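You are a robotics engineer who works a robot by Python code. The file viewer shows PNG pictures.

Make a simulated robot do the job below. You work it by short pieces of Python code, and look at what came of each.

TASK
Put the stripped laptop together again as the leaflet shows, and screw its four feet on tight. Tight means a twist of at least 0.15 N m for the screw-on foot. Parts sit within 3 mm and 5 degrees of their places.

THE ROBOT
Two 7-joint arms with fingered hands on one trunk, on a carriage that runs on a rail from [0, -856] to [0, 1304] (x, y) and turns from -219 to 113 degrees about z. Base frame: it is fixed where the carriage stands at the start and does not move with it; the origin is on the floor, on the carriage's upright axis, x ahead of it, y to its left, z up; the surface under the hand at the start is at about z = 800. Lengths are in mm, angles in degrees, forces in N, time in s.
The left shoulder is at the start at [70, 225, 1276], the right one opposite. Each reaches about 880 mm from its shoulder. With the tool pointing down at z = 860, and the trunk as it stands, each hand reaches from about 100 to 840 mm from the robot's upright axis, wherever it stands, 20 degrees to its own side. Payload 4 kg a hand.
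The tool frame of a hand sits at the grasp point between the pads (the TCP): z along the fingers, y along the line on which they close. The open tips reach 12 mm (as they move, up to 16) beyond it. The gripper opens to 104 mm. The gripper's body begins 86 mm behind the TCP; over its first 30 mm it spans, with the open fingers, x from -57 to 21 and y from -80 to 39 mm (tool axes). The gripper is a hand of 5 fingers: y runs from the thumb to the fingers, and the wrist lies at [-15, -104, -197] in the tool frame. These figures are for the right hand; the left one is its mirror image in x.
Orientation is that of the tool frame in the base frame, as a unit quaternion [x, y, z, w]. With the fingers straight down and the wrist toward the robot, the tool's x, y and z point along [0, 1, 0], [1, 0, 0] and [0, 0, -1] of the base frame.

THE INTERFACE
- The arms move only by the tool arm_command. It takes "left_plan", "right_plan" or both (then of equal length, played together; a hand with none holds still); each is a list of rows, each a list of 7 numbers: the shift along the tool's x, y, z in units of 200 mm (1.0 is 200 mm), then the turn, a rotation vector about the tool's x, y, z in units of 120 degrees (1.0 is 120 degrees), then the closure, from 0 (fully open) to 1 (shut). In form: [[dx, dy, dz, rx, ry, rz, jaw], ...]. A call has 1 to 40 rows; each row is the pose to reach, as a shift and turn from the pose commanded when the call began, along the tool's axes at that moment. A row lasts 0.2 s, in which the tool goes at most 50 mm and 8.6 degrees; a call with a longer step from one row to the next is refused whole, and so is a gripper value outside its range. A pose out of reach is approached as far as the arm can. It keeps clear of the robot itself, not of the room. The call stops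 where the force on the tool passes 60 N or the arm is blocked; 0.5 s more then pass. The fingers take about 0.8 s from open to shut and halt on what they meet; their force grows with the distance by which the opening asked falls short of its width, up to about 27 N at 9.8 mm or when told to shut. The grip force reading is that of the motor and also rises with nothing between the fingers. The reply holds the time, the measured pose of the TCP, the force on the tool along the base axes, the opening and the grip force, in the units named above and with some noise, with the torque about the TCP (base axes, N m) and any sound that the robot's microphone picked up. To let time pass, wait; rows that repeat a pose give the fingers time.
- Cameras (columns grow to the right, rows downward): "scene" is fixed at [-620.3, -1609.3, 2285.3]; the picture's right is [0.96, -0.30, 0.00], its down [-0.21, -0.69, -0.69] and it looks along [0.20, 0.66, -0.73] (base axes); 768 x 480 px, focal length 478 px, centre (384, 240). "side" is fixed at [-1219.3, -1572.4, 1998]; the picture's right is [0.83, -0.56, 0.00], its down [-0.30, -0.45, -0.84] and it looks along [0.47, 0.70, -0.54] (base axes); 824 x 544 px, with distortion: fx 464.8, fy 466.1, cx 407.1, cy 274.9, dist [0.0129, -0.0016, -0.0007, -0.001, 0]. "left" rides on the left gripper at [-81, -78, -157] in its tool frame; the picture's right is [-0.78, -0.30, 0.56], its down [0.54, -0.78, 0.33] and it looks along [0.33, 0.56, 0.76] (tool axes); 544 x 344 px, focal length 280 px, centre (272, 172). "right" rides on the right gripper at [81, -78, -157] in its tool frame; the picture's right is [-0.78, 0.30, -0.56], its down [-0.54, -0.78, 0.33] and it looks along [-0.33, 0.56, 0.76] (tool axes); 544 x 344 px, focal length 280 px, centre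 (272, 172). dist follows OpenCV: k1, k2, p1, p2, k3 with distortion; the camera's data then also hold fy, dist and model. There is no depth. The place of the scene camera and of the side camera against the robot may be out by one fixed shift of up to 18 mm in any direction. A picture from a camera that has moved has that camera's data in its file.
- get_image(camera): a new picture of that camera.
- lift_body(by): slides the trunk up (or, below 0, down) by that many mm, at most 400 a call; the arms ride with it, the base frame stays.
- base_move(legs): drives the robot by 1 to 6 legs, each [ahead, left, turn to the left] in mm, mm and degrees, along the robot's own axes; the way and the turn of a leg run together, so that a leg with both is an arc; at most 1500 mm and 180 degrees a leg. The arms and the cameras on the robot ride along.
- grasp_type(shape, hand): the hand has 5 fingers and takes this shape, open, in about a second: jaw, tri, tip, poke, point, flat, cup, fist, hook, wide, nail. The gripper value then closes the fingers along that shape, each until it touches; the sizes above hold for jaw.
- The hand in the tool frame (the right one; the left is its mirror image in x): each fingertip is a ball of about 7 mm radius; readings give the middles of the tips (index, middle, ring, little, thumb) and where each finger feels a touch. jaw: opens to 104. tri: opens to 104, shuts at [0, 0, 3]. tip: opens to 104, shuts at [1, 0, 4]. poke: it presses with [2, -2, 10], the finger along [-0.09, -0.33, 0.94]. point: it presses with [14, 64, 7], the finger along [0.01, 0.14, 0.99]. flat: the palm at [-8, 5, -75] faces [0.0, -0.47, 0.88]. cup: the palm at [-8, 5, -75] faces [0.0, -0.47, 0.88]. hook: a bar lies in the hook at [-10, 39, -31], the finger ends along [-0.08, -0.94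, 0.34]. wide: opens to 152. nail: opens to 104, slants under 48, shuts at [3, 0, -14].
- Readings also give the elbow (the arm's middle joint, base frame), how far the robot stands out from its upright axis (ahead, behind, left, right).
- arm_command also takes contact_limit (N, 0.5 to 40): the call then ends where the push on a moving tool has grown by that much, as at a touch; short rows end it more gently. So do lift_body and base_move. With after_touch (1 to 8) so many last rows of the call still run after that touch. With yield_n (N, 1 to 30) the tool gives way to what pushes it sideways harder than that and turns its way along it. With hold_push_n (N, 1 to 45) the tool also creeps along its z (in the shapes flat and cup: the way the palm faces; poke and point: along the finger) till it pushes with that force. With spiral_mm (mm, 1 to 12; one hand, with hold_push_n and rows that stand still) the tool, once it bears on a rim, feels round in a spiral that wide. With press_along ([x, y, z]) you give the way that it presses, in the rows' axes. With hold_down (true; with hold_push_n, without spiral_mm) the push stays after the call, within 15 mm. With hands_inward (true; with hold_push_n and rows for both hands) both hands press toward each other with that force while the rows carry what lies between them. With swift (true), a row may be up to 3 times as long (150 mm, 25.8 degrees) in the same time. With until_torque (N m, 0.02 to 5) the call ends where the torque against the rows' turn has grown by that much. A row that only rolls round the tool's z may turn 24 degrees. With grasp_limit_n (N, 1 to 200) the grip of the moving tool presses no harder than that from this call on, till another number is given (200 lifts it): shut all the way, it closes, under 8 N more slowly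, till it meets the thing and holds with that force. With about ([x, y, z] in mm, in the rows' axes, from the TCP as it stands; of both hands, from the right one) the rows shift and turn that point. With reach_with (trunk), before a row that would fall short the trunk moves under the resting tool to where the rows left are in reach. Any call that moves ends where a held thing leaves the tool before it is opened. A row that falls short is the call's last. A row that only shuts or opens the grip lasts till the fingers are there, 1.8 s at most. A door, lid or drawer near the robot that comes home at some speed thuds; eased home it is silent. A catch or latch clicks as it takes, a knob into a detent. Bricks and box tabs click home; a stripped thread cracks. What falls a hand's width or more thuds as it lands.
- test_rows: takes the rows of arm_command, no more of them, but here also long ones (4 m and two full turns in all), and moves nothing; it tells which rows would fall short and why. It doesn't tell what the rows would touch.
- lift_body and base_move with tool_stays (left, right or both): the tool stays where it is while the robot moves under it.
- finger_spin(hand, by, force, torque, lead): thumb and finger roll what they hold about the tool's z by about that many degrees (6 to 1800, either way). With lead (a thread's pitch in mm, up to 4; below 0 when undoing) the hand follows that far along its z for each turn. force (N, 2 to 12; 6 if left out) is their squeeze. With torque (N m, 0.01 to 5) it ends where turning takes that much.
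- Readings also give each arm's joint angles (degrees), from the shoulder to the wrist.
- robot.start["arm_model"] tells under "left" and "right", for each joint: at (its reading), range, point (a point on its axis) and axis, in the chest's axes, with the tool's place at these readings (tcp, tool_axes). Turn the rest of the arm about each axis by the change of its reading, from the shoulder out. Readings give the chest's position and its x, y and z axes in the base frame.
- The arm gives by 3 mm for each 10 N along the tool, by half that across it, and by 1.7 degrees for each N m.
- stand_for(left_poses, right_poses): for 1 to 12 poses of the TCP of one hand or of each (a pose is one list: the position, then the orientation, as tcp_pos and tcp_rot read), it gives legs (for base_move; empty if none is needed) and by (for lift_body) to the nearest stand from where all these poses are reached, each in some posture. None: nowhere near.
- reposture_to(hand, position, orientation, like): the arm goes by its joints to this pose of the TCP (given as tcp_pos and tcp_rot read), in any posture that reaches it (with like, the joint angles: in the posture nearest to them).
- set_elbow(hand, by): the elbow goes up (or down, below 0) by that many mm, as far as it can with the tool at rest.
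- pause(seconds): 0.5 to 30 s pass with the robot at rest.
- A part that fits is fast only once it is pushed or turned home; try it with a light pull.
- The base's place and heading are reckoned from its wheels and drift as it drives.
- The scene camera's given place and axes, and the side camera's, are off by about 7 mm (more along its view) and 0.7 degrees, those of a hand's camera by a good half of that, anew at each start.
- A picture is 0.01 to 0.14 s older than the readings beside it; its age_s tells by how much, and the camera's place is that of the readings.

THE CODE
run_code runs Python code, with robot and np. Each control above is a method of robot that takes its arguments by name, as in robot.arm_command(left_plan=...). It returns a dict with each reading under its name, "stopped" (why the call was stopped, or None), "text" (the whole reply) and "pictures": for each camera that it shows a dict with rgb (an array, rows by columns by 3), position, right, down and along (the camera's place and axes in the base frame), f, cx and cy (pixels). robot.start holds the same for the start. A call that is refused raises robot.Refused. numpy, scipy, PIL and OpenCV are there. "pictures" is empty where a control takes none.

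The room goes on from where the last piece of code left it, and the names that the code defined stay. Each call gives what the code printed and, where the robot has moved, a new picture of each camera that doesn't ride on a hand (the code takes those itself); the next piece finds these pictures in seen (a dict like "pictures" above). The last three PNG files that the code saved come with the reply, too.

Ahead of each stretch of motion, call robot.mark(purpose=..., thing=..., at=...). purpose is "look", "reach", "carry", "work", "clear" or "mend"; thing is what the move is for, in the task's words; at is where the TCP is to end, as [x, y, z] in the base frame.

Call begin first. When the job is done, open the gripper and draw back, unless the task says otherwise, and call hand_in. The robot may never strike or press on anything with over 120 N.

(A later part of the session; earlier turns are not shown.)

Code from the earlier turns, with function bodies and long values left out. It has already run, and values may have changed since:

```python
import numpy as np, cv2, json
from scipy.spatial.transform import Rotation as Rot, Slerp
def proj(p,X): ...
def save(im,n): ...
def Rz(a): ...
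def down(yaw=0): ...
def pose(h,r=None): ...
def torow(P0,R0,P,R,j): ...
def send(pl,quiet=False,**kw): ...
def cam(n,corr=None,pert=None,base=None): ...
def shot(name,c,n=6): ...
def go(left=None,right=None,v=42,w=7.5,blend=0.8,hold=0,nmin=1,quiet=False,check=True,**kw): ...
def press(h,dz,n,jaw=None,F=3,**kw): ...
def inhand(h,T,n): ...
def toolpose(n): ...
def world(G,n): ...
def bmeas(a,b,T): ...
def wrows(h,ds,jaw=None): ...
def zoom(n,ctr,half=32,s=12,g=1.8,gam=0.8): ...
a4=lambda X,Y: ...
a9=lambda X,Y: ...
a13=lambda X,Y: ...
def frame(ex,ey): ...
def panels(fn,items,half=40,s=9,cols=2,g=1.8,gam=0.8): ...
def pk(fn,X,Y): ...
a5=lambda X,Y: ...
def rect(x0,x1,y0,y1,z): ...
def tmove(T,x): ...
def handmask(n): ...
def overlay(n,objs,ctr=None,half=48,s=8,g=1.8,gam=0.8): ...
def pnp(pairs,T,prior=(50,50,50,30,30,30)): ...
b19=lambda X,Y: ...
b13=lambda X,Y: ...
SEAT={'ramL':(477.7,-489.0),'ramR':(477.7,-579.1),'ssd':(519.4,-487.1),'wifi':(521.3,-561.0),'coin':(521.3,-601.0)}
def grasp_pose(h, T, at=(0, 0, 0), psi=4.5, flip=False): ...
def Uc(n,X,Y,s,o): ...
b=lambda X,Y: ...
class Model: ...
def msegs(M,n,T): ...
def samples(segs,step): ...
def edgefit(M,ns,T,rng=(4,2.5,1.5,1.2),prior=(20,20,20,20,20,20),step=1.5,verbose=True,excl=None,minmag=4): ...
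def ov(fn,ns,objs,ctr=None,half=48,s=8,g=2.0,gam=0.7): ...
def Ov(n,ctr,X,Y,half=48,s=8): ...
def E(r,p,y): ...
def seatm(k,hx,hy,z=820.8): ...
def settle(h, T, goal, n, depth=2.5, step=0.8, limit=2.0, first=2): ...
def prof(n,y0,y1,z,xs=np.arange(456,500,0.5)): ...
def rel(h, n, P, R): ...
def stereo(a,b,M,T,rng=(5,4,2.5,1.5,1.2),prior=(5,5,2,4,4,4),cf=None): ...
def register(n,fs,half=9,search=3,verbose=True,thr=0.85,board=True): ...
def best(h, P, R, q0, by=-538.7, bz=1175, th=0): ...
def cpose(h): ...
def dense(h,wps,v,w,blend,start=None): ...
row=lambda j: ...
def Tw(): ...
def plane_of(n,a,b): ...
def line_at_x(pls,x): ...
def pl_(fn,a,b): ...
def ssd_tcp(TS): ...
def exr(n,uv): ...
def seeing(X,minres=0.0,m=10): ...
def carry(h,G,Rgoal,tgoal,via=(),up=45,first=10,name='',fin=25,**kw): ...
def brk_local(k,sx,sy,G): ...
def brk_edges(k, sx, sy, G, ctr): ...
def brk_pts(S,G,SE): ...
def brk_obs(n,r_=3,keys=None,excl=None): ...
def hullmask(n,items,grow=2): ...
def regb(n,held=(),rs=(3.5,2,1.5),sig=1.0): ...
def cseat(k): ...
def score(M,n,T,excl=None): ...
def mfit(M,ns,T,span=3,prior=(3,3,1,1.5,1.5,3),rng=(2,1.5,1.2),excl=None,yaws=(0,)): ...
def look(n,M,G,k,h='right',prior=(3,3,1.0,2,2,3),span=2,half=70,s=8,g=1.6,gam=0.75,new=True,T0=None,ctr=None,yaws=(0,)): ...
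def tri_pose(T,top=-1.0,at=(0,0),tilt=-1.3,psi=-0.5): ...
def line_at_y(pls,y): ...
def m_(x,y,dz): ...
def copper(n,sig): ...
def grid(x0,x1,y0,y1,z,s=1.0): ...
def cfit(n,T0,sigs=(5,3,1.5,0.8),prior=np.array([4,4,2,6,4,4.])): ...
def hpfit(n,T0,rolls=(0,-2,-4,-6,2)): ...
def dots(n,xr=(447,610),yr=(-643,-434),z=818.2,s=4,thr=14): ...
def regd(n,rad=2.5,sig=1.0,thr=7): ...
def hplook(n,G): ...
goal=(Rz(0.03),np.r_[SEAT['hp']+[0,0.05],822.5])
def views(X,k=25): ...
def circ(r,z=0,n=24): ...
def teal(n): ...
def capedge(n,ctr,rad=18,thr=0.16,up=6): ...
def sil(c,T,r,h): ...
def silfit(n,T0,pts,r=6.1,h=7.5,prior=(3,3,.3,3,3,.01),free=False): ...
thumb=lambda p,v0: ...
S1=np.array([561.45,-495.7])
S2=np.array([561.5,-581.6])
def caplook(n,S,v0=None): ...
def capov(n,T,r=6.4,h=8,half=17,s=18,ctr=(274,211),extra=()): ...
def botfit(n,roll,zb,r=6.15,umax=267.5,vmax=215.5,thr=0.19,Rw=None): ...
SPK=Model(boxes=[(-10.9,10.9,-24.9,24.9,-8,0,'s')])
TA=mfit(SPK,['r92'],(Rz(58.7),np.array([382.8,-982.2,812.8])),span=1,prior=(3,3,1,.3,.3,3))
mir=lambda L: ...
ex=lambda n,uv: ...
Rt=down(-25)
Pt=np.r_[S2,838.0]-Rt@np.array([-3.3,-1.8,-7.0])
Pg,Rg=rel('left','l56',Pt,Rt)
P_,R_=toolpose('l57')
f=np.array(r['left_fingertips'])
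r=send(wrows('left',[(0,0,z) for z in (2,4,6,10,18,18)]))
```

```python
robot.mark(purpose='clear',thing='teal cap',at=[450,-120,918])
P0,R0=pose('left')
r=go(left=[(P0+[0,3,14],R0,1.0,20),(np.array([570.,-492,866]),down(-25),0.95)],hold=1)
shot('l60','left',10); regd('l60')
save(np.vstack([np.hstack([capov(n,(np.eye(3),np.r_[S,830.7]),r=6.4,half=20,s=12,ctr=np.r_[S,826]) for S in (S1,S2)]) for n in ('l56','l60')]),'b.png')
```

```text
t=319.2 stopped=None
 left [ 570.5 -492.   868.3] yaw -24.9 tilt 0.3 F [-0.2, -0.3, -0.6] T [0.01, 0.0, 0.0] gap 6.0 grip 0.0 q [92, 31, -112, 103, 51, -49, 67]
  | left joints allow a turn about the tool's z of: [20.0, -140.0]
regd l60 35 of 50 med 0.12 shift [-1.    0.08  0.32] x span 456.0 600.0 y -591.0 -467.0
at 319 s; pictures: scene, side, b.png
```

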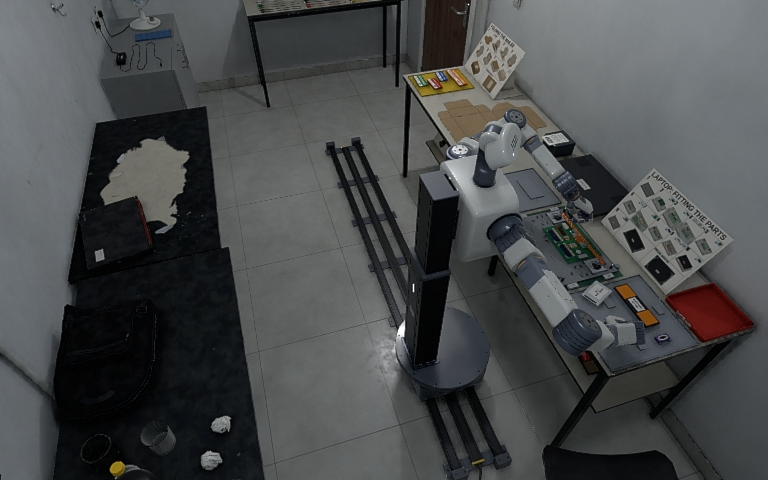

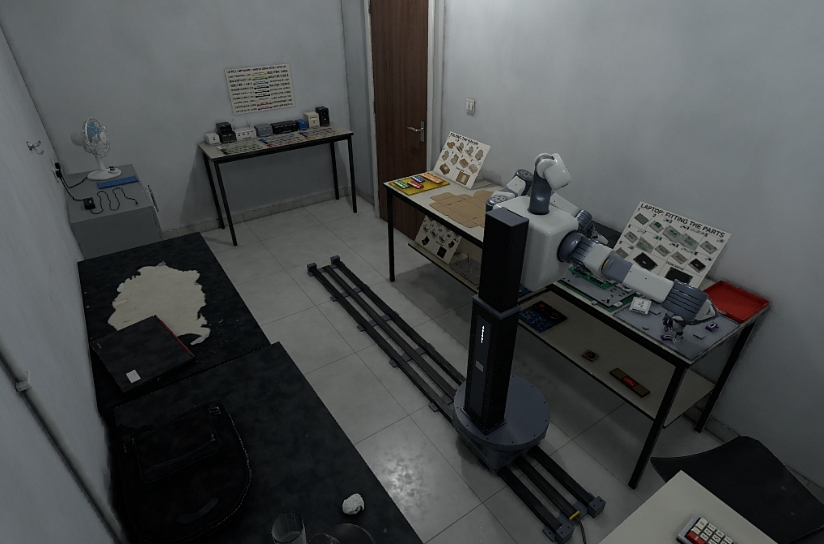

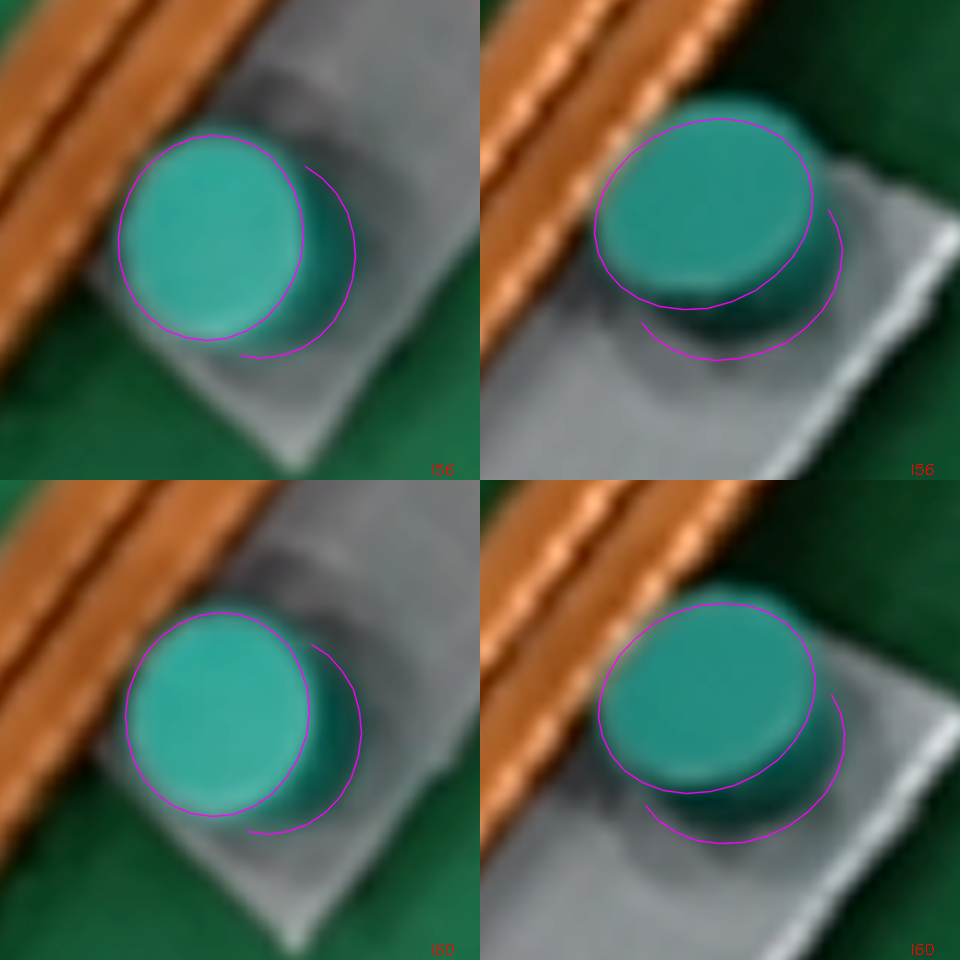

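```python
P0,R0=pose('left'); sl=Slerp([0,1],Rot.from_matrix([R0,down(0)]))
r=go(left=[(np.array([540,-330,905.]),sl(0.4).as_matrix(),0.8),(np.array([490,-110,918.]),down(0),0.6)])
Rt=down(58.8-2.2); Pt=np.array([382.5,-982.0,804.8])-Rt@np.array([2.4,-0.8,-6.8])
Pg,Rg=rel('right','r102',Pt,Rt); print(Pg)
robot.mark(purpose='reach',thing='speaker',at=Pg.tolist())
P0,R0=pose('right')
rows=[torow(P0,R0,Pg+[0,0,z],Rg,0.69) for z in (12.5,8,4.5,2.5,1,0,-1,-2,-3)]
r=send({'right_plan':rows},contact_limit=2.0); print(r.get('right_touch'))
shot('r103','right',4); T=mfit(SPK,['r103'],(Rz(58.8),np.array([382.5,-982,812.9])),span=2,prior=(3,3,.5,.3,.3,3)); print(inhand('right',T,'r103')[1])
ov('a',['r103'],[(SPK,T)],half=60,s=7,g=1.4)
```

```text
t=321.9 stopped=None
 left [ 489.  -111.6  916.5] yaw -0.3 tilt 0.3 F [-1.0, 0.2, -0.3] T [0.03, -0.02, 0.01] gap 40.5 grip 0.1 q [100, 89, -112, 115, 64, -47, 36]
  | left joints allow a turn about the tool's z of: [190.0, -140.0]
[ 384.53 -982.91  797.09]
t=324.3 stopped=stopped in row 9 (right hand): the force on the tool changed by as much as was asked; the commanded pose now lies on the row's line, as far along as the tool got
 right [ 384.9 -982.1  797. ] yaw 56.5 tilt 0.1 F [0.4, -0.2, 2.1] T [0.05, 0.0, -0.01] gap 31.8 grip 0.0 q [43, 93, -78, 101, 131, -38, -79]
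  | right_touch: [[6.5, 18.5, -7.7], -, -, -, -]
  | right joints allow a turn about the tool's z of: [20.0, -140.0]
  | stopped in row 9 (right hand): the force on the tool changed by as much as was asked; the commanded pose now lies on the row's line, as far along as the tool got
[[6.5, 18.5, -7.7], None, None, None, None]
mfit [np.float32(5.41), np.float32(5.22), np.float32(5.22), np.float32(5.22)] t [ 382.36 -983.15  812.86] rpy [-0.01 -0.   59.5 ]
[  1.81  -2.68 -13.93]
at 324 s; pictures: scene, side, a.png
```

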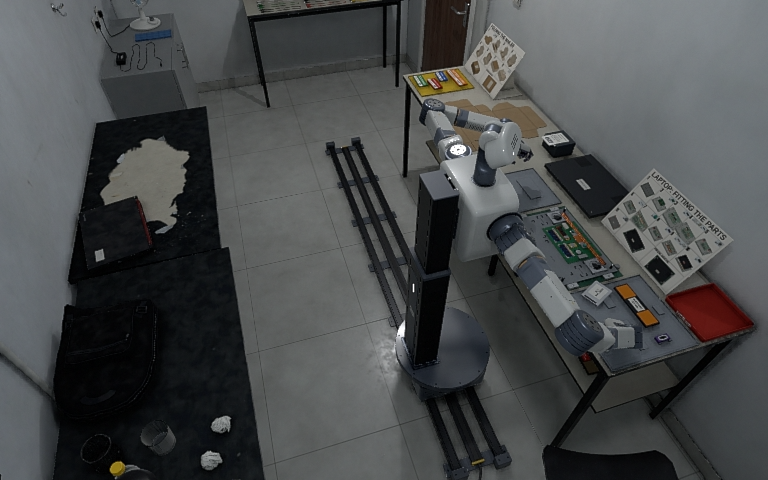

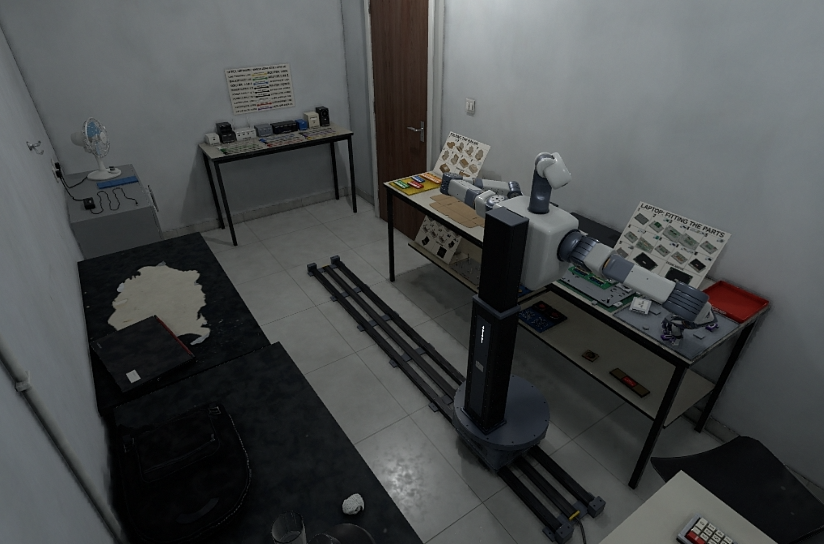

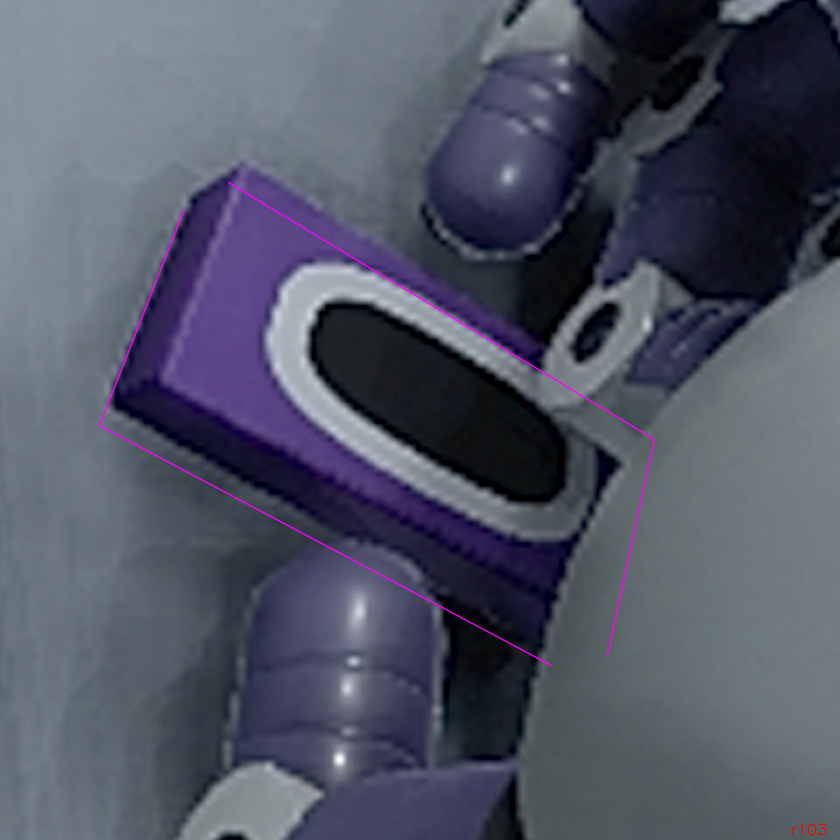

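```python
c=cam('r92'); s_=10; xs=np.arange(-11,11,1/s_); ys=np.arange(-25,25,1/s_); X,Y=np.meshgrid(xs,ys)
uv=proj(c,np.stack([X,Y,0*X],-1)@TA[0].T+TA[1]).astype(np.float32); g=cv2.remap(c['rgb'][...,1],uv[...,0],uv[...,1],cv2.INTER_CUBIC).astype(np.float32)
thr=(np.percentile(g,92)+np.percentile(g,35))/2
cs,_=cv2.findContours((g>thr).astype(np.uint8),cv2.RETR_LIST,cv2.CHAIN_APPROX_NONE); cs=sorted(cs,key=cv2.contourArea)[-2:]
L=[]
for k in cs:
    p=k[:,0]/s_+[-11,-25]; print(p.min(0),p.max(0)); a,b=(p.max(0)-p.min(0))/2; p=p-(p.max(0)+p.min(0))/2
    nn=min(np.arange(2,4,.1),key=lambda n:np.std((np.abs(p[:,0]/a)**n+np.abs(p[:,1]/b)**n)**(1/n))); print(a,b,nn)
    t=np.arange(29)*2*np.pi/28; d=np.c_[a*np.cos(t),b*np.sin(t)]; d/=((np.abs(d[:,0]/a)**nn+np.abs(d[:,1]/b)**nn)**(1/nn))[:,None]
    L+=[((*d[i],0),(*d[i+1],0)) for i in range(28)]
SPK=Model(boxes=[(-10.9,10.9,-24.9,24.9,-8,0,'s')],lines=L)
T=mfit(SPK,['r103'],(Rz(58.8),np.array([382.5,-982,812.9])),span=2,prior=(3,3,.5,.3,.3,3)); G=inhand('right',T,'r103'); print(G[1])
r=press('right',0,2,jaw=1.0,F=2.5,grasp_limit_n=7); print(r.get('right_touch'))
robot.mark(purpose='carry',thing='speaker',at=[477.6,-390,810])
r=send(wrows('right',[(0,0,z) for z in (4,11,11)])); print(r.get('right_touch'),r['right_fingertips'])
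shot('r104','right',5); T=mfit(SPK,['r104'],world(G,'r104'),span=2,prior=(3,3,1.5,5,5,3),yaws=(-3,0,3)); G=inhand('right',T,'r104'); print(G[1])
ov('a',['r104'],[(SPK,T)],half=60,s=7,g=1.4)
```

```text
[ -5.9 -15.1] [ 5.4 14.1]
5.6499999999999995 14.600000000000001 3.000000000000001
[ -8.5 -18.5] [ 8.  17.5]
8.25 18.0 3.000000000000001
mfit [np.float32(6.37), np.float32(6.37), np.float32(6.37), np.float32(5.14)] t [ 384.75 -981.66  813.04] rpy [-0.02  0.02 59.95]
[  0.64  -0.12 -14.11]
t=325.8 stopped=None
 right [ 385.3 -983.3  797.4] yaw 56.6 tilt 0.1 F [-0.7, -0.4, 3.0] T [0.05, -0.01, 0.02] gap 17.4 grip 6.6 q [43, 92, -78, 101, 131, -38, -79]
  | left_mean force: [0.49, 0.14, -0.19]
  | right_mean force: [-0.04, -0.1, 1.93]
  | right_touch: [[1.2, 11.4, -9.9], -, -, -, [1.4, -12.0, -11.9]]
  | right joints allow a turn about the tool's z of: [20.0, -140.0]
[[1.2, 11.4, -9.9], None, None, None, [1.4, -12.0, -11.9]]
t=326.7 stopped=None
 right [ 384.9 -982.5  806.4] yaw 56.6 tilt 0.1 F [-0.2, 0.4, -0.1] T [0.04, 0.04, 0.03] gap 17.2 grip 7.3 q [44, 94, -77, 102, 130, -38, -78]
  | right_touch: [[1.6, 11.3, -10.5], -, -, -, [0.6, -11.2, -11.8]]
  | right joints allow a turn about the tool's z of: [20.0, -140.0]
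[[1.6, 11.3, -10.5], None, None, None, [0.6, -11.2, -11.8]] [[2.9, 16.0, -13.2], [-6.8, -2.6, -58.5], [-24.9, -4.7, -64.6], [-37.5, -6.6, -69.6], [3.0, -17.0, -14.9]]
mfit [np.float32(7.01), np.float32(7.0), np.float32(6.97), np.float32(6.92)] t [ 384.37 -980.58  823.36] rpy [ 0.21  3.4  58.36]
[  2.1    0.98 -15.3 ]
at 327 s; pictures: scene, side, a.png
```

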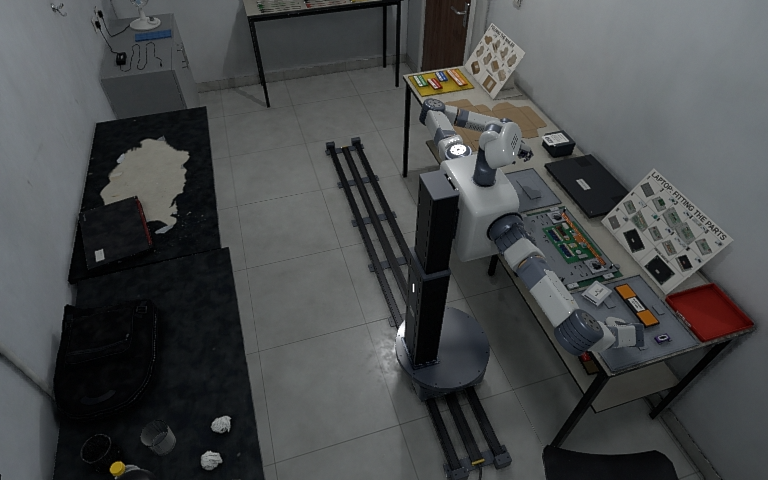

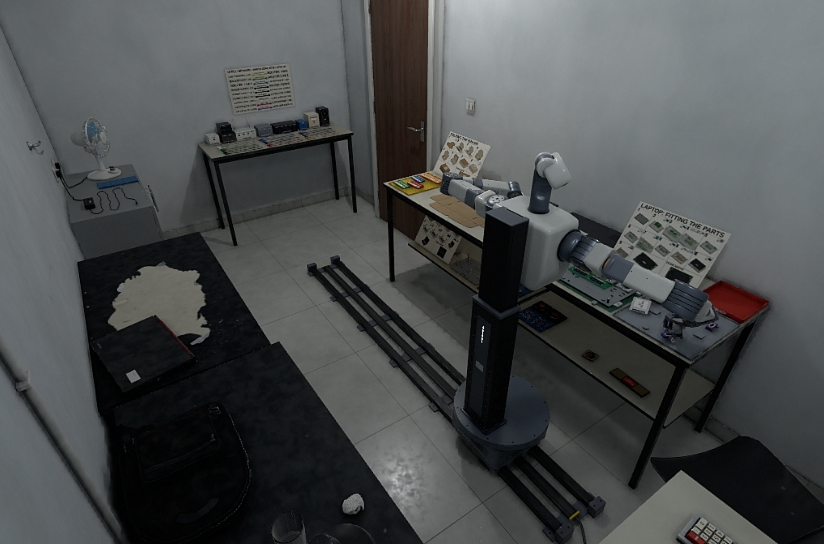

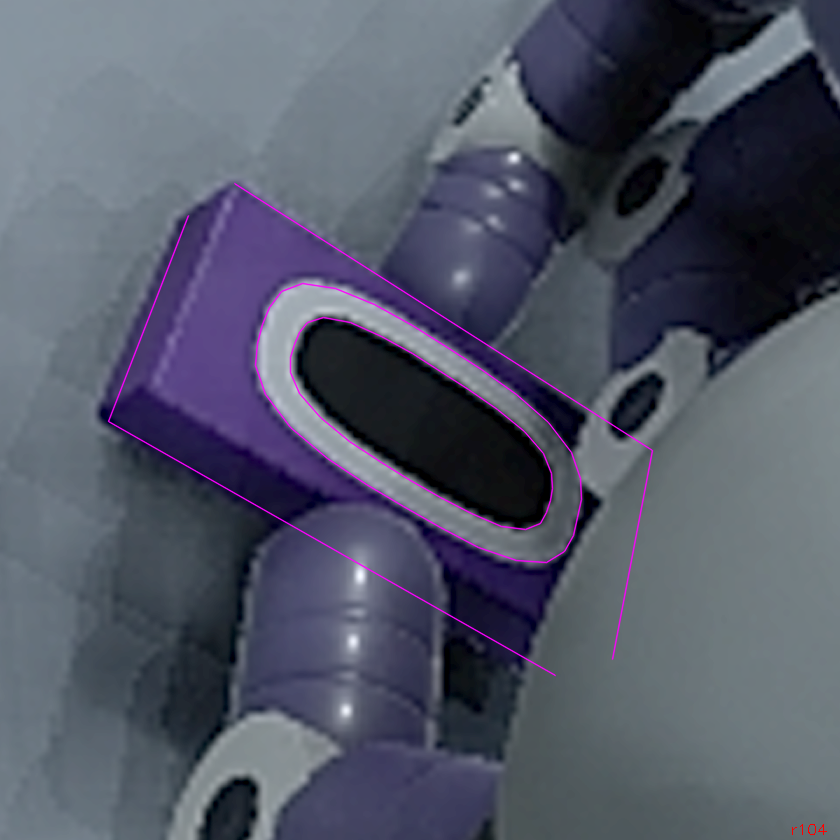

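```python
def spk(h,zo,mode='b',w=11,l=25): return Model(boxes=[(-w,w,-l,l,-h,0,mode)],lines=[((a[0],a[1],zo),(b[0],b[1],zo)) for a,b in L])
for h in (7,8,9):
  for zo in (0,0.5,1.0):
    M=spk(h,zo); out=[]
    for n,T0 in (('r92',TA),('r102',(Rz(59),np.array([382.2,-982,813.3]))),('r103',(Rz(59.5),np.array([384.7,-981.7,813.])))):
        T_=edgefit(M,[n],T0,rng=(2,1.5,1.2),prior=(3,3,2,.1,.1,3),verbose=False); out.append((round(float(score(M,n,T_)),2),round(T_[1][2],1)))
    print(h,zo,out)
```

```text
7 0 [(7.5, np.float64(812.3)), (6.49, np.float64(813.6)), (6.0, np.float64(813.9))]
7 0.5 [(7.49, np.float64(812.0)), (6.71, np.float64(813.0)), (6.19, np.float64(813.2))]
7 1.0 [(7.45, np.float64(811.7)), (6.78, np.float64(812.6)), (6.13, np.float64(812.8))]
8 0 [(7.5, np.float64(812.3)), (6.78, np.float64(814.2)), (6.33, np.float64(814.3))]
8 0.5 [(7.49, np.float64(812.0)), (7.05, np.float64(813.5)), (6.63, np.float64(814.0))]
8 1.0 [(7.45, np.float64(811.7)), (7.23, np.float64(813.0)), (6.79, np.float64(813.9))]
9 0 [(7.5, np.float64(812.3)), (7.09, np.float64(813.8)), (6.86, np.float64(814.5))]
9 0.5 [(7.49, np.float64(812.0)), (7.3, np.float64(813.1)), (7.12, np.float64(814.1))]
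9 1.0 [(7.45, np.float64(811.7)), (7.39, np.float64(812.4)), (7.15, np.float64(813.5))]
at 327 s; pictures: none, as the robot has not moved
```

```python
SPK=spk(9,0.8)
T=mfit(SPK,['r104'],(Rz(58.5),T[1]),span=2,prior=(3,3,1.5,4,4,3),yaws=(-2,0,2)); G=inhand('right',T,'r104'); print(G[1])
r=carry('right',G,Rz(0.05),np.r_[SEAT['spkL'],829.5],via=[(440,-800,875),(475,-560,872)],up=40,first=8,name='speaker',fin=22)
print(r.get('right_touch'))
T=look('r105',SPK,G,'spkL',prior=(3,3,1.0,4,4,3),half=60,s=8,yaws=(-2,0,2)); print(inhand('right',T,'r105')[1])
```

```text
mfit [np.float32(7.39), np.float32(7.39), np.float32(7.39), np.float32(7.39)] t [ 383.77 -980.6   823.4 ] rpy [ 0.35  3.33 57.56]
[  2.58   0.63 -15.34]
t=331.1 stopped=None
 right [ 480.2 -391.8  815.8] yaw -1.0 tilt 3.2 F [-0.3, -0.4, 0.4] T [-0.03, 0.0, -0.02] gap 17.2 grip 7.2 q [54, -3, -84, 91, 14, -96, 86]
  | right_touch: [[0.4, 9.9, -11.1], -, -, -, [2.3, -12.2, -13.7]]
  | right joints allow a turn about the tool's z of: [50.0, -170.0]
[[0.4, 9.9, -11.1], None, None, None, [2.3, -12.2, -13.7]]
reg r105 shift [ 0.77 -0.46  0.82] n 1 inl 1 med 0.08
regb r105 37 med 0.08 shift [ 0.57 -0.59 -1.25]
expected [ 478.36 -388.94  830.48]
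mfit [np.float32(6.87), np.float32(6.86), np.float32(6.86), np.float32(6.86)] t [ 477.65 -388.73  830.62] rpy [ 0.3  -1.24  0.76]
off seat [ 0.08 -0.57]
[  2.78  -0.08 -15.52]
at 331 s; pictures: scene, side, a.png
```

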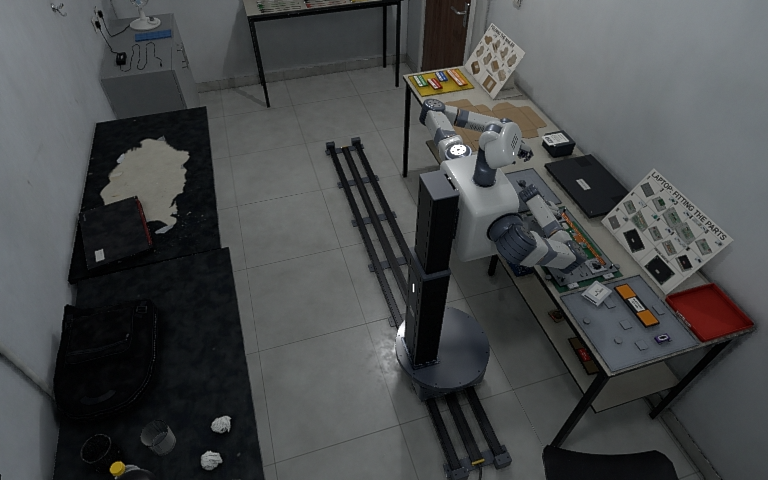

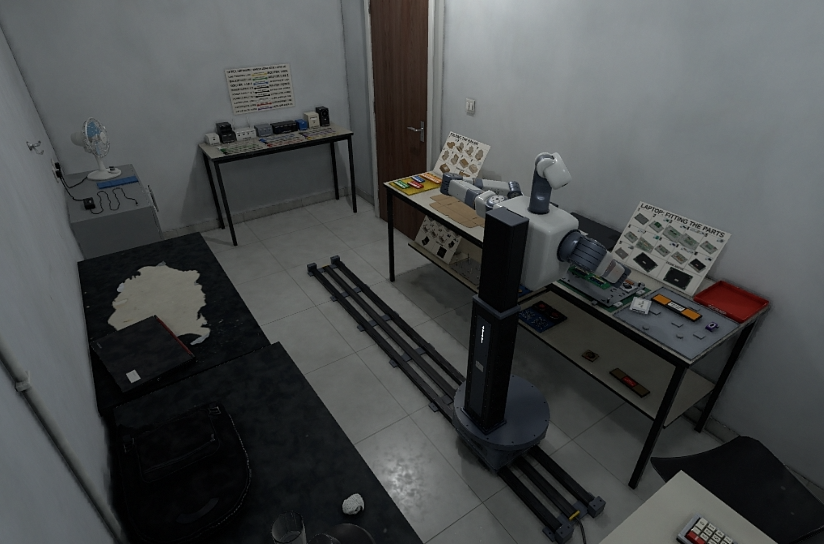

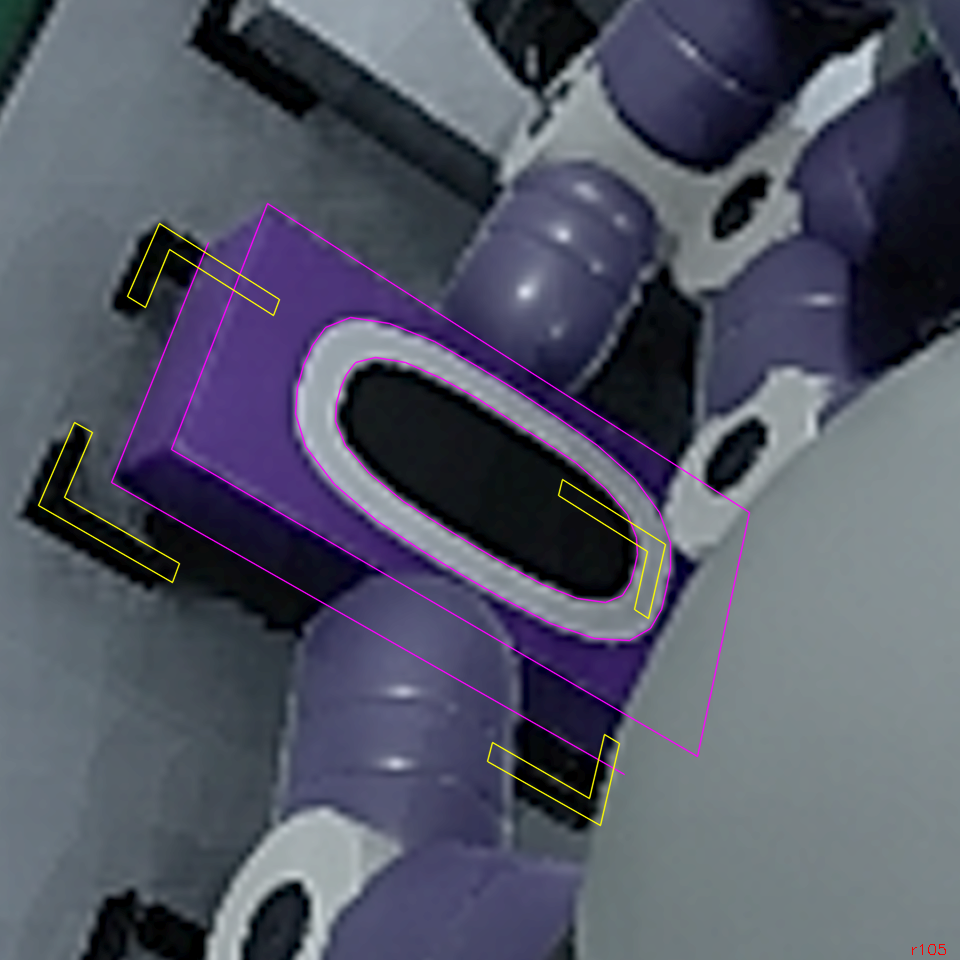

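```python
G=inhand('right',T,'r105')
goal=(Rz(0.05),np.r_[SEAT['spkL']+[0.3,-0.25],822.8])
r=settle('right',T,goal,'r105',depth=2.5,step=1.2,limit=2.0); print(r.get('right_touch'))
T=look('r106',SPK,G,'spkL',prior=(3,3,1.0,4,4,3),half=60,s=8,span=1); print(inhand('right',T,'r106')[1])
```

```text
Traceback (most recent call last):
  File "code249", line 2, in <module>
    goal=(Rz(0.05),np.r_[SEAT['spkL']+[0.3,-0.25],822.8])
                         ~~~~~~~~~~~~^~~~~~~~~~~~
TypeError: can only concatenate tuple (not "list") to tuple
at 331 s; pictures: none, as the robot has not moved
```

```python
goal=(Rz(0.05),np.r_[np.array(SEAT['spkL'])+[0.3,-0.25],822.8])
r=settle('right',T,goal,'r105',depth=2.5,step=1.2,limit=2.0); print(r.get('right_touch'))
T=look('r106',SPK,G,'spkL',prior=(3,3,1.0,4,4,3),half=60,s=8,span=1); print(inhand('right',T,'r106')[1])
```

```text
t=333.2 stopped=stopped in row 8 (right hand): the force on the tool changed by as much as was asked; the commanded pose now lies on the row's line, as far along as the tool got
 right [ 479.2 -392.   809. ] yaw -1.5 tilt 2.1 F [0.0, 0.8, -0.1] T [-0.02, 0.01, 0.0] gap 17.3 grip 7.3 q [56, -4, -87, 89, 17, -95, 89]
  | right_touch: [[-0.7, 10.3, -9.9], -, -, -, [1.7, -11.7, -13.9]]
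  | right joints allow a turn about the tool's z of: [30.0, -170.0]
  | stopped in row 8 (right hand): the force on the tool changed by as much as was asked; the commanded pose now lies on the row's line, as far along as the tool got
[[-0.7, 10.3, -9.9], None, None, None, [1.7, -11.7, -13.9]]
reg r106 shift [-0.64  0.81 -1.02] n 1 inl 1 med 0.08
regb r106 29 med 0.08 shift [ 0.39 -0.5  -0.89]
expected [ 477.57 -388.14  824.82]
mfit [np.float32(6.97), np.float32(6.97), np.float32(6.97), np.float32(6.97)] t [ 477.44 -388.12  824.89] rpy [-0.33  0.13  0.47]
off seat [-0.12  0.03]
[  2.8   -0.2  -15.59]
at 333 s; pictures: scene, side, a.png
```

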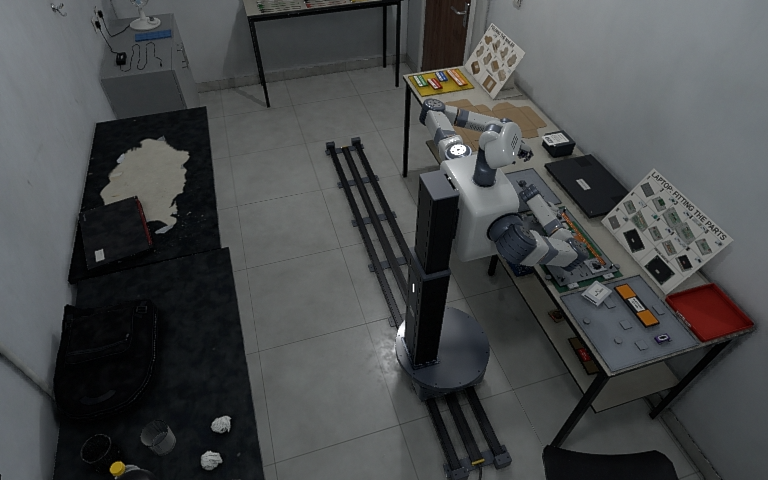

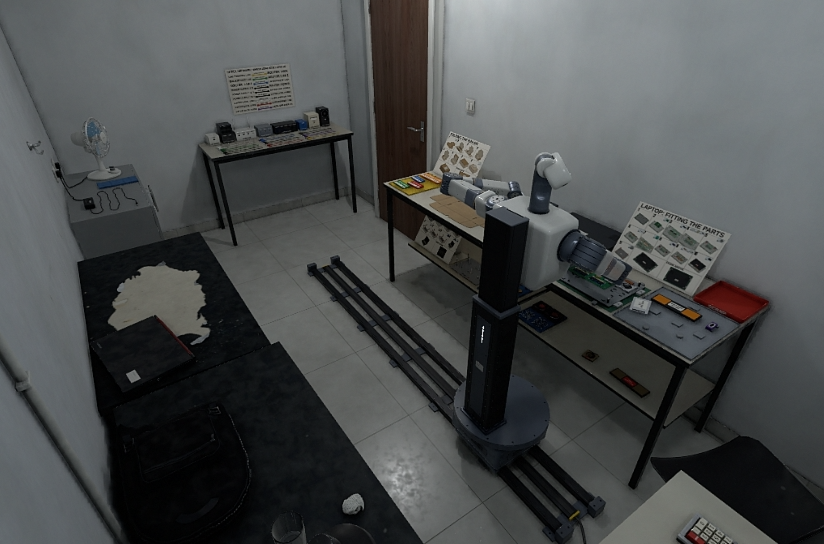

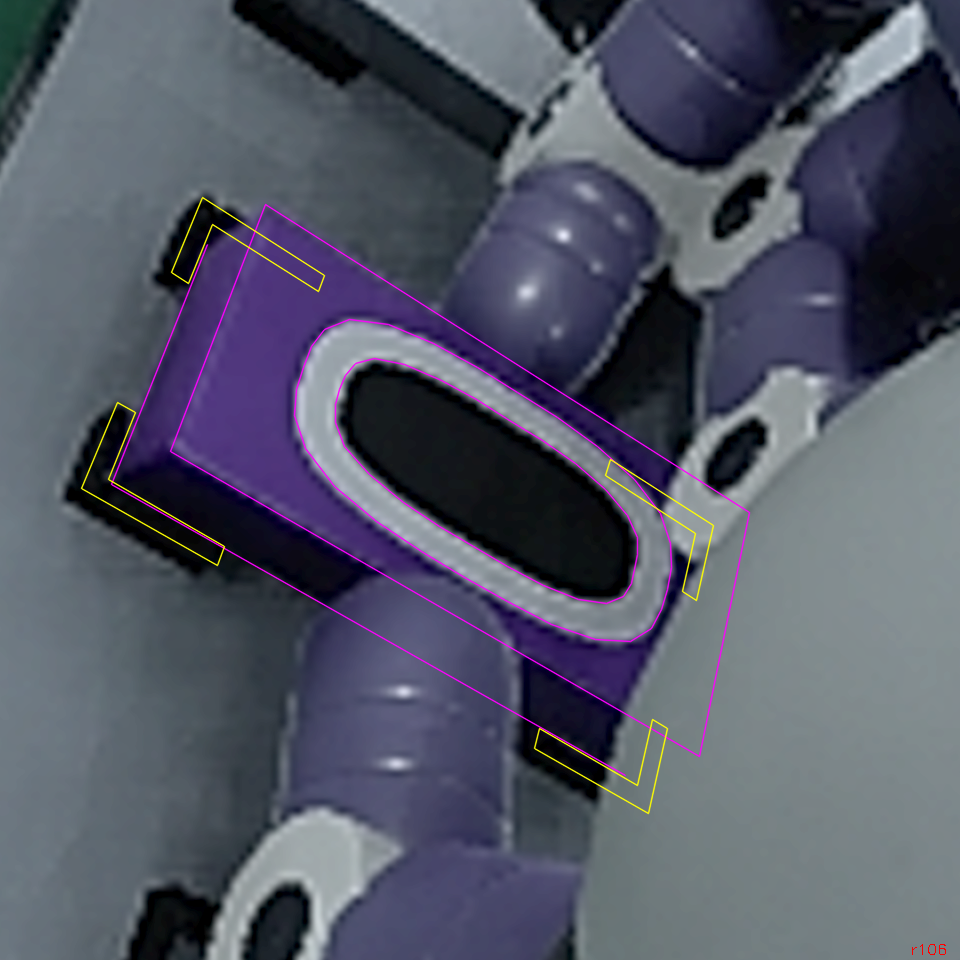

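```python
d=np.array([0.55,-0.45,0])
r=send(wrows('right',[d+[0,0,0.3]]+[d-[0,0,z] for z in (0.6,1.5,2.4,3.2,4.0)]),contact_limit=3.0); print(r.get('right_touch'))
T=look('r107',SPK,G,'spkL',prior=(3,3,1.0,4,4,3),half=60,s=8,span=1); print(inhand('right',T,'r107')[1])
```

```text
t=334.7 stopped=stopped in row 5 (right hand): the force on the tool changed by as much as was asked; the commanded pose now lies on the row's line, as far along as the tool got
 right [ 479.3 -392.   808.9] yaw -1.5 tilt 2.1 F [-0.4, 1.0, 1.2] T [-0.02, 0.01, 0.0] gap 17.3 grip 6.7 q [56, -4, -87, 89, 17, -95, 88]
  | right_touch: [[0.2, 9.7, -9.9], -, -, -, [1.4, -11.9, -13.1]]
  | right joints allow a turn about the tool's z of: [30.0, -170.0]
  | stopped in row 5 (right hand): the force on the tool changed by as much as was asked; the commanded pose now lies on the row's line, as far along as the tool got
[[0.2, 9.7, -9.9], None, None, None, [1.4, -11.9, -13.1]]
reg r107 shift [-0.58  0.83 -1.01] n 1 inl 1 med 0.08
regb r107 30 med 0.10 shift [ 0.47 -0.59 -1.05]
expected [ 477.69 -388.2   824.52]
mfit [np.float32(7.09), np.float32(7.09), np.float32(7.09), np.float32(7.09)] t [ 477.52 -388.2   824.53] rpy [-0.34 -0.05  0.38]
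off seat [-0.04 -0.05]
[  2.77  -0.24 -15.54]
at 335 s; pictures: scene, side, a.png
```

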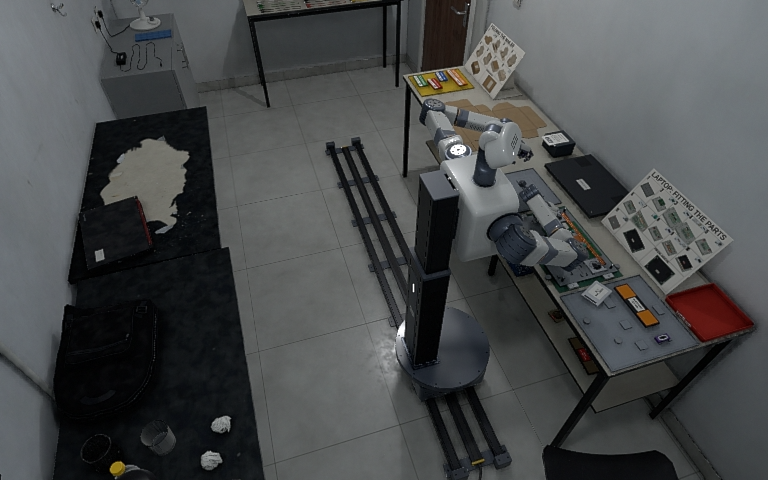

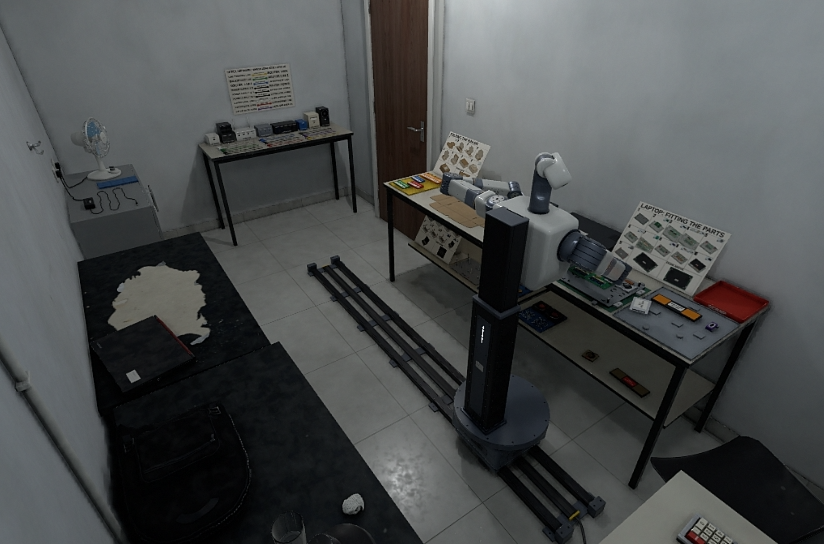

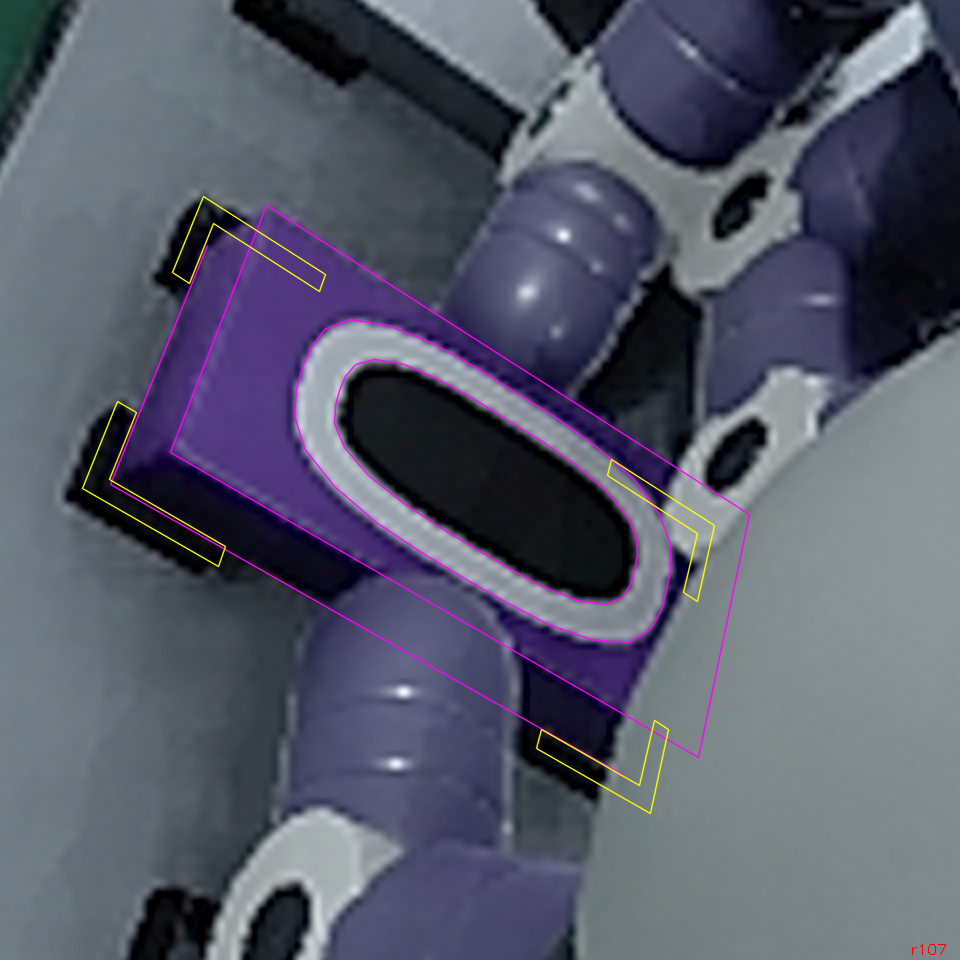

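```python
robot.mark(purpose='work',thing='speaker',at=(pose('right')[0]-[0,0,2]).tolist())
r=press('right',0,5,F=9); print(r.get('right_touch'))
T=look('r108',SPK,G,'spkL',prior=(3,3,1.5,4,4,3),half=60,s=8,span=1); print(inhand('right',T,'r108')[1])
```

```text
t=335.8 stopped=None
 right [ 480.4 -390.7  807.2] yaw -1.5 tilt 2.8 F [-2.4, -1.7, 9.2] T [0.0, -0.36, -0.02] gap 17.4 grip 7.0 q [56, -4, -87, 89, 16, -94, 89]
  | left_mean force: [0.19, 0.0, -0.42]
  | right_mean force: [-1.39, -1.28, 6.74]
  | right_touch: [[1.3, 34.7, -10.7], -, -, -, [1.4, -12.1, -14.1]]
  | right joints allow a turn about the tool's z of: [30.0, -170.0]
[[1.3, 34.7, -10.7], None, None, None, [1.4, -12.1, -14.1]]
reg r108 shift [-0.14  0.12 -0.23] n 1 inl 1 med 0.03
regb r108 31 med 0.09 shift [ 0.26  0.26 -0.68]
expected [ 478.12 -388.27  823.02]
mfit [np.float32(7.07), np.float32(7.07), np.float32(7.07), np.float32(7.07)] t [ 477.87 -388.47  822.76] rpy [-0.56 -1.    0.2 ]
off seat [ 0.31 -0.32]
[  2.57  -0.33 -15.27]
at 336 s; pictures: scene, side, a.png
```

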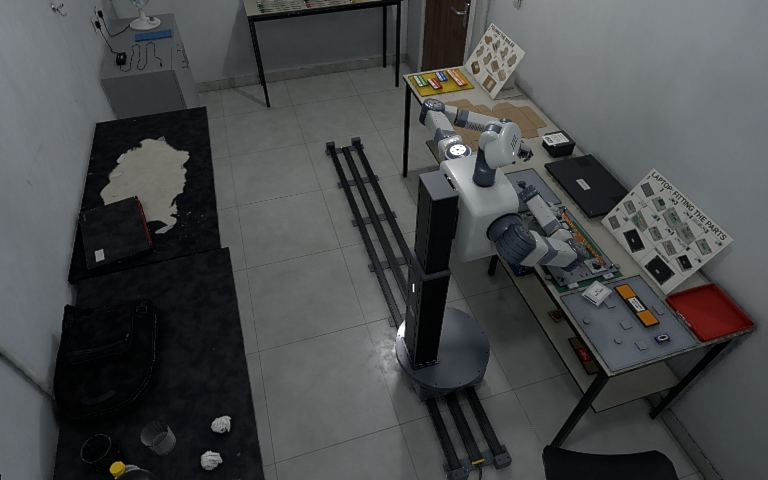

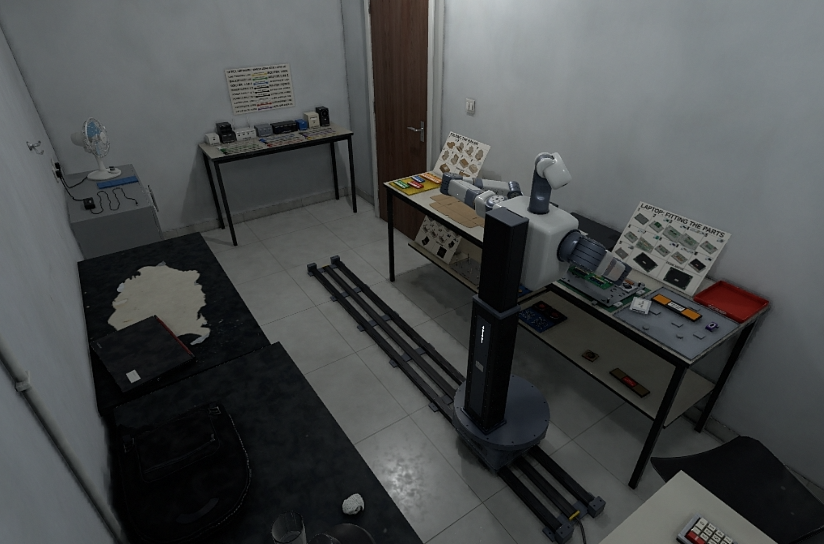

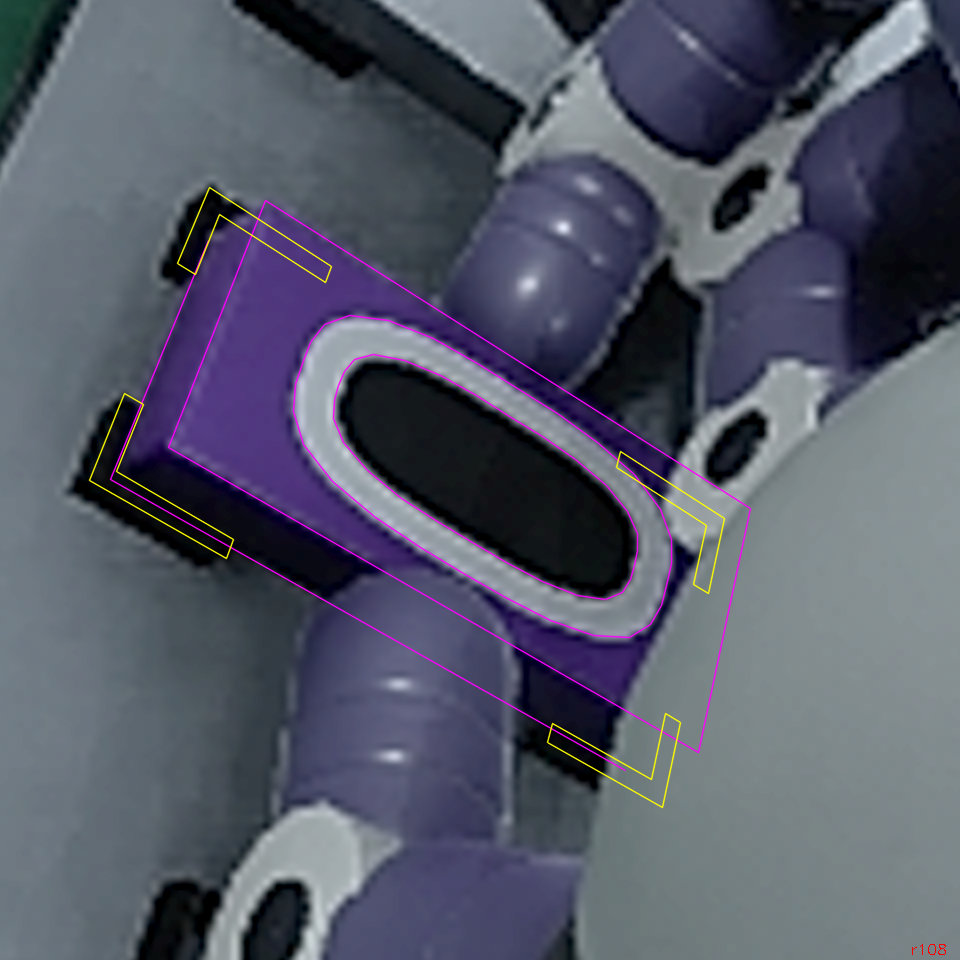

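```python
robot.mark(purpose='clear',thing='speaker',at=(pose('right')[0]+[0,0,15]).tolist())
r=send(wrows('right',[(-0.5,0,2.8),(-1,0,3.8),(-1,0,5),(-1,0,11),(-1,0,19),(-1,0,19)],jaw=[0.77,0.75,0.75,0.75,0.75,0.75]))
T=look('r109',SPK,G,'spkL',prior=(3,3,1.5,2,2,3),half=60,s=8,span=1,T0=(Rz(0.05),np.r_[SEAT['spkL'],822.8])); print(toolpose('r109')[0])
```

```text
t=337.5 stopped=None
 right [ 477.7 -391.4  821.9] yaw -1.5 tilt 2.2 F [0.0, 0.3, -0.1] T [-0.01, -0.03, -0.02] gap 26.3 grip 0.0 q [58, -4, -87, 90, 19, -96, 89]
  | right joints allow a turn about the tool's z of: [50.0, -170.0]
reg r109 shift [0.44 0.1  0.06] n 1 inl 1 med 0.04
regb r109 33 med 0.11 shift [ 0.53 -0.65 -1.34]
expected [ 477.57 -388.15  822.8 ]
mfit [np.float32(6.81), np.float32(6.81), np.float32(6.81), np.float32(6.81)] t [ 477.92 -388.39  822.08] rpy [-0.16  1.43  0.13]
off seat [ 0.36 -0.24]
[ 478.03 -391.07  821.78]
at 337 s; pictures: scene, side, a.png
```

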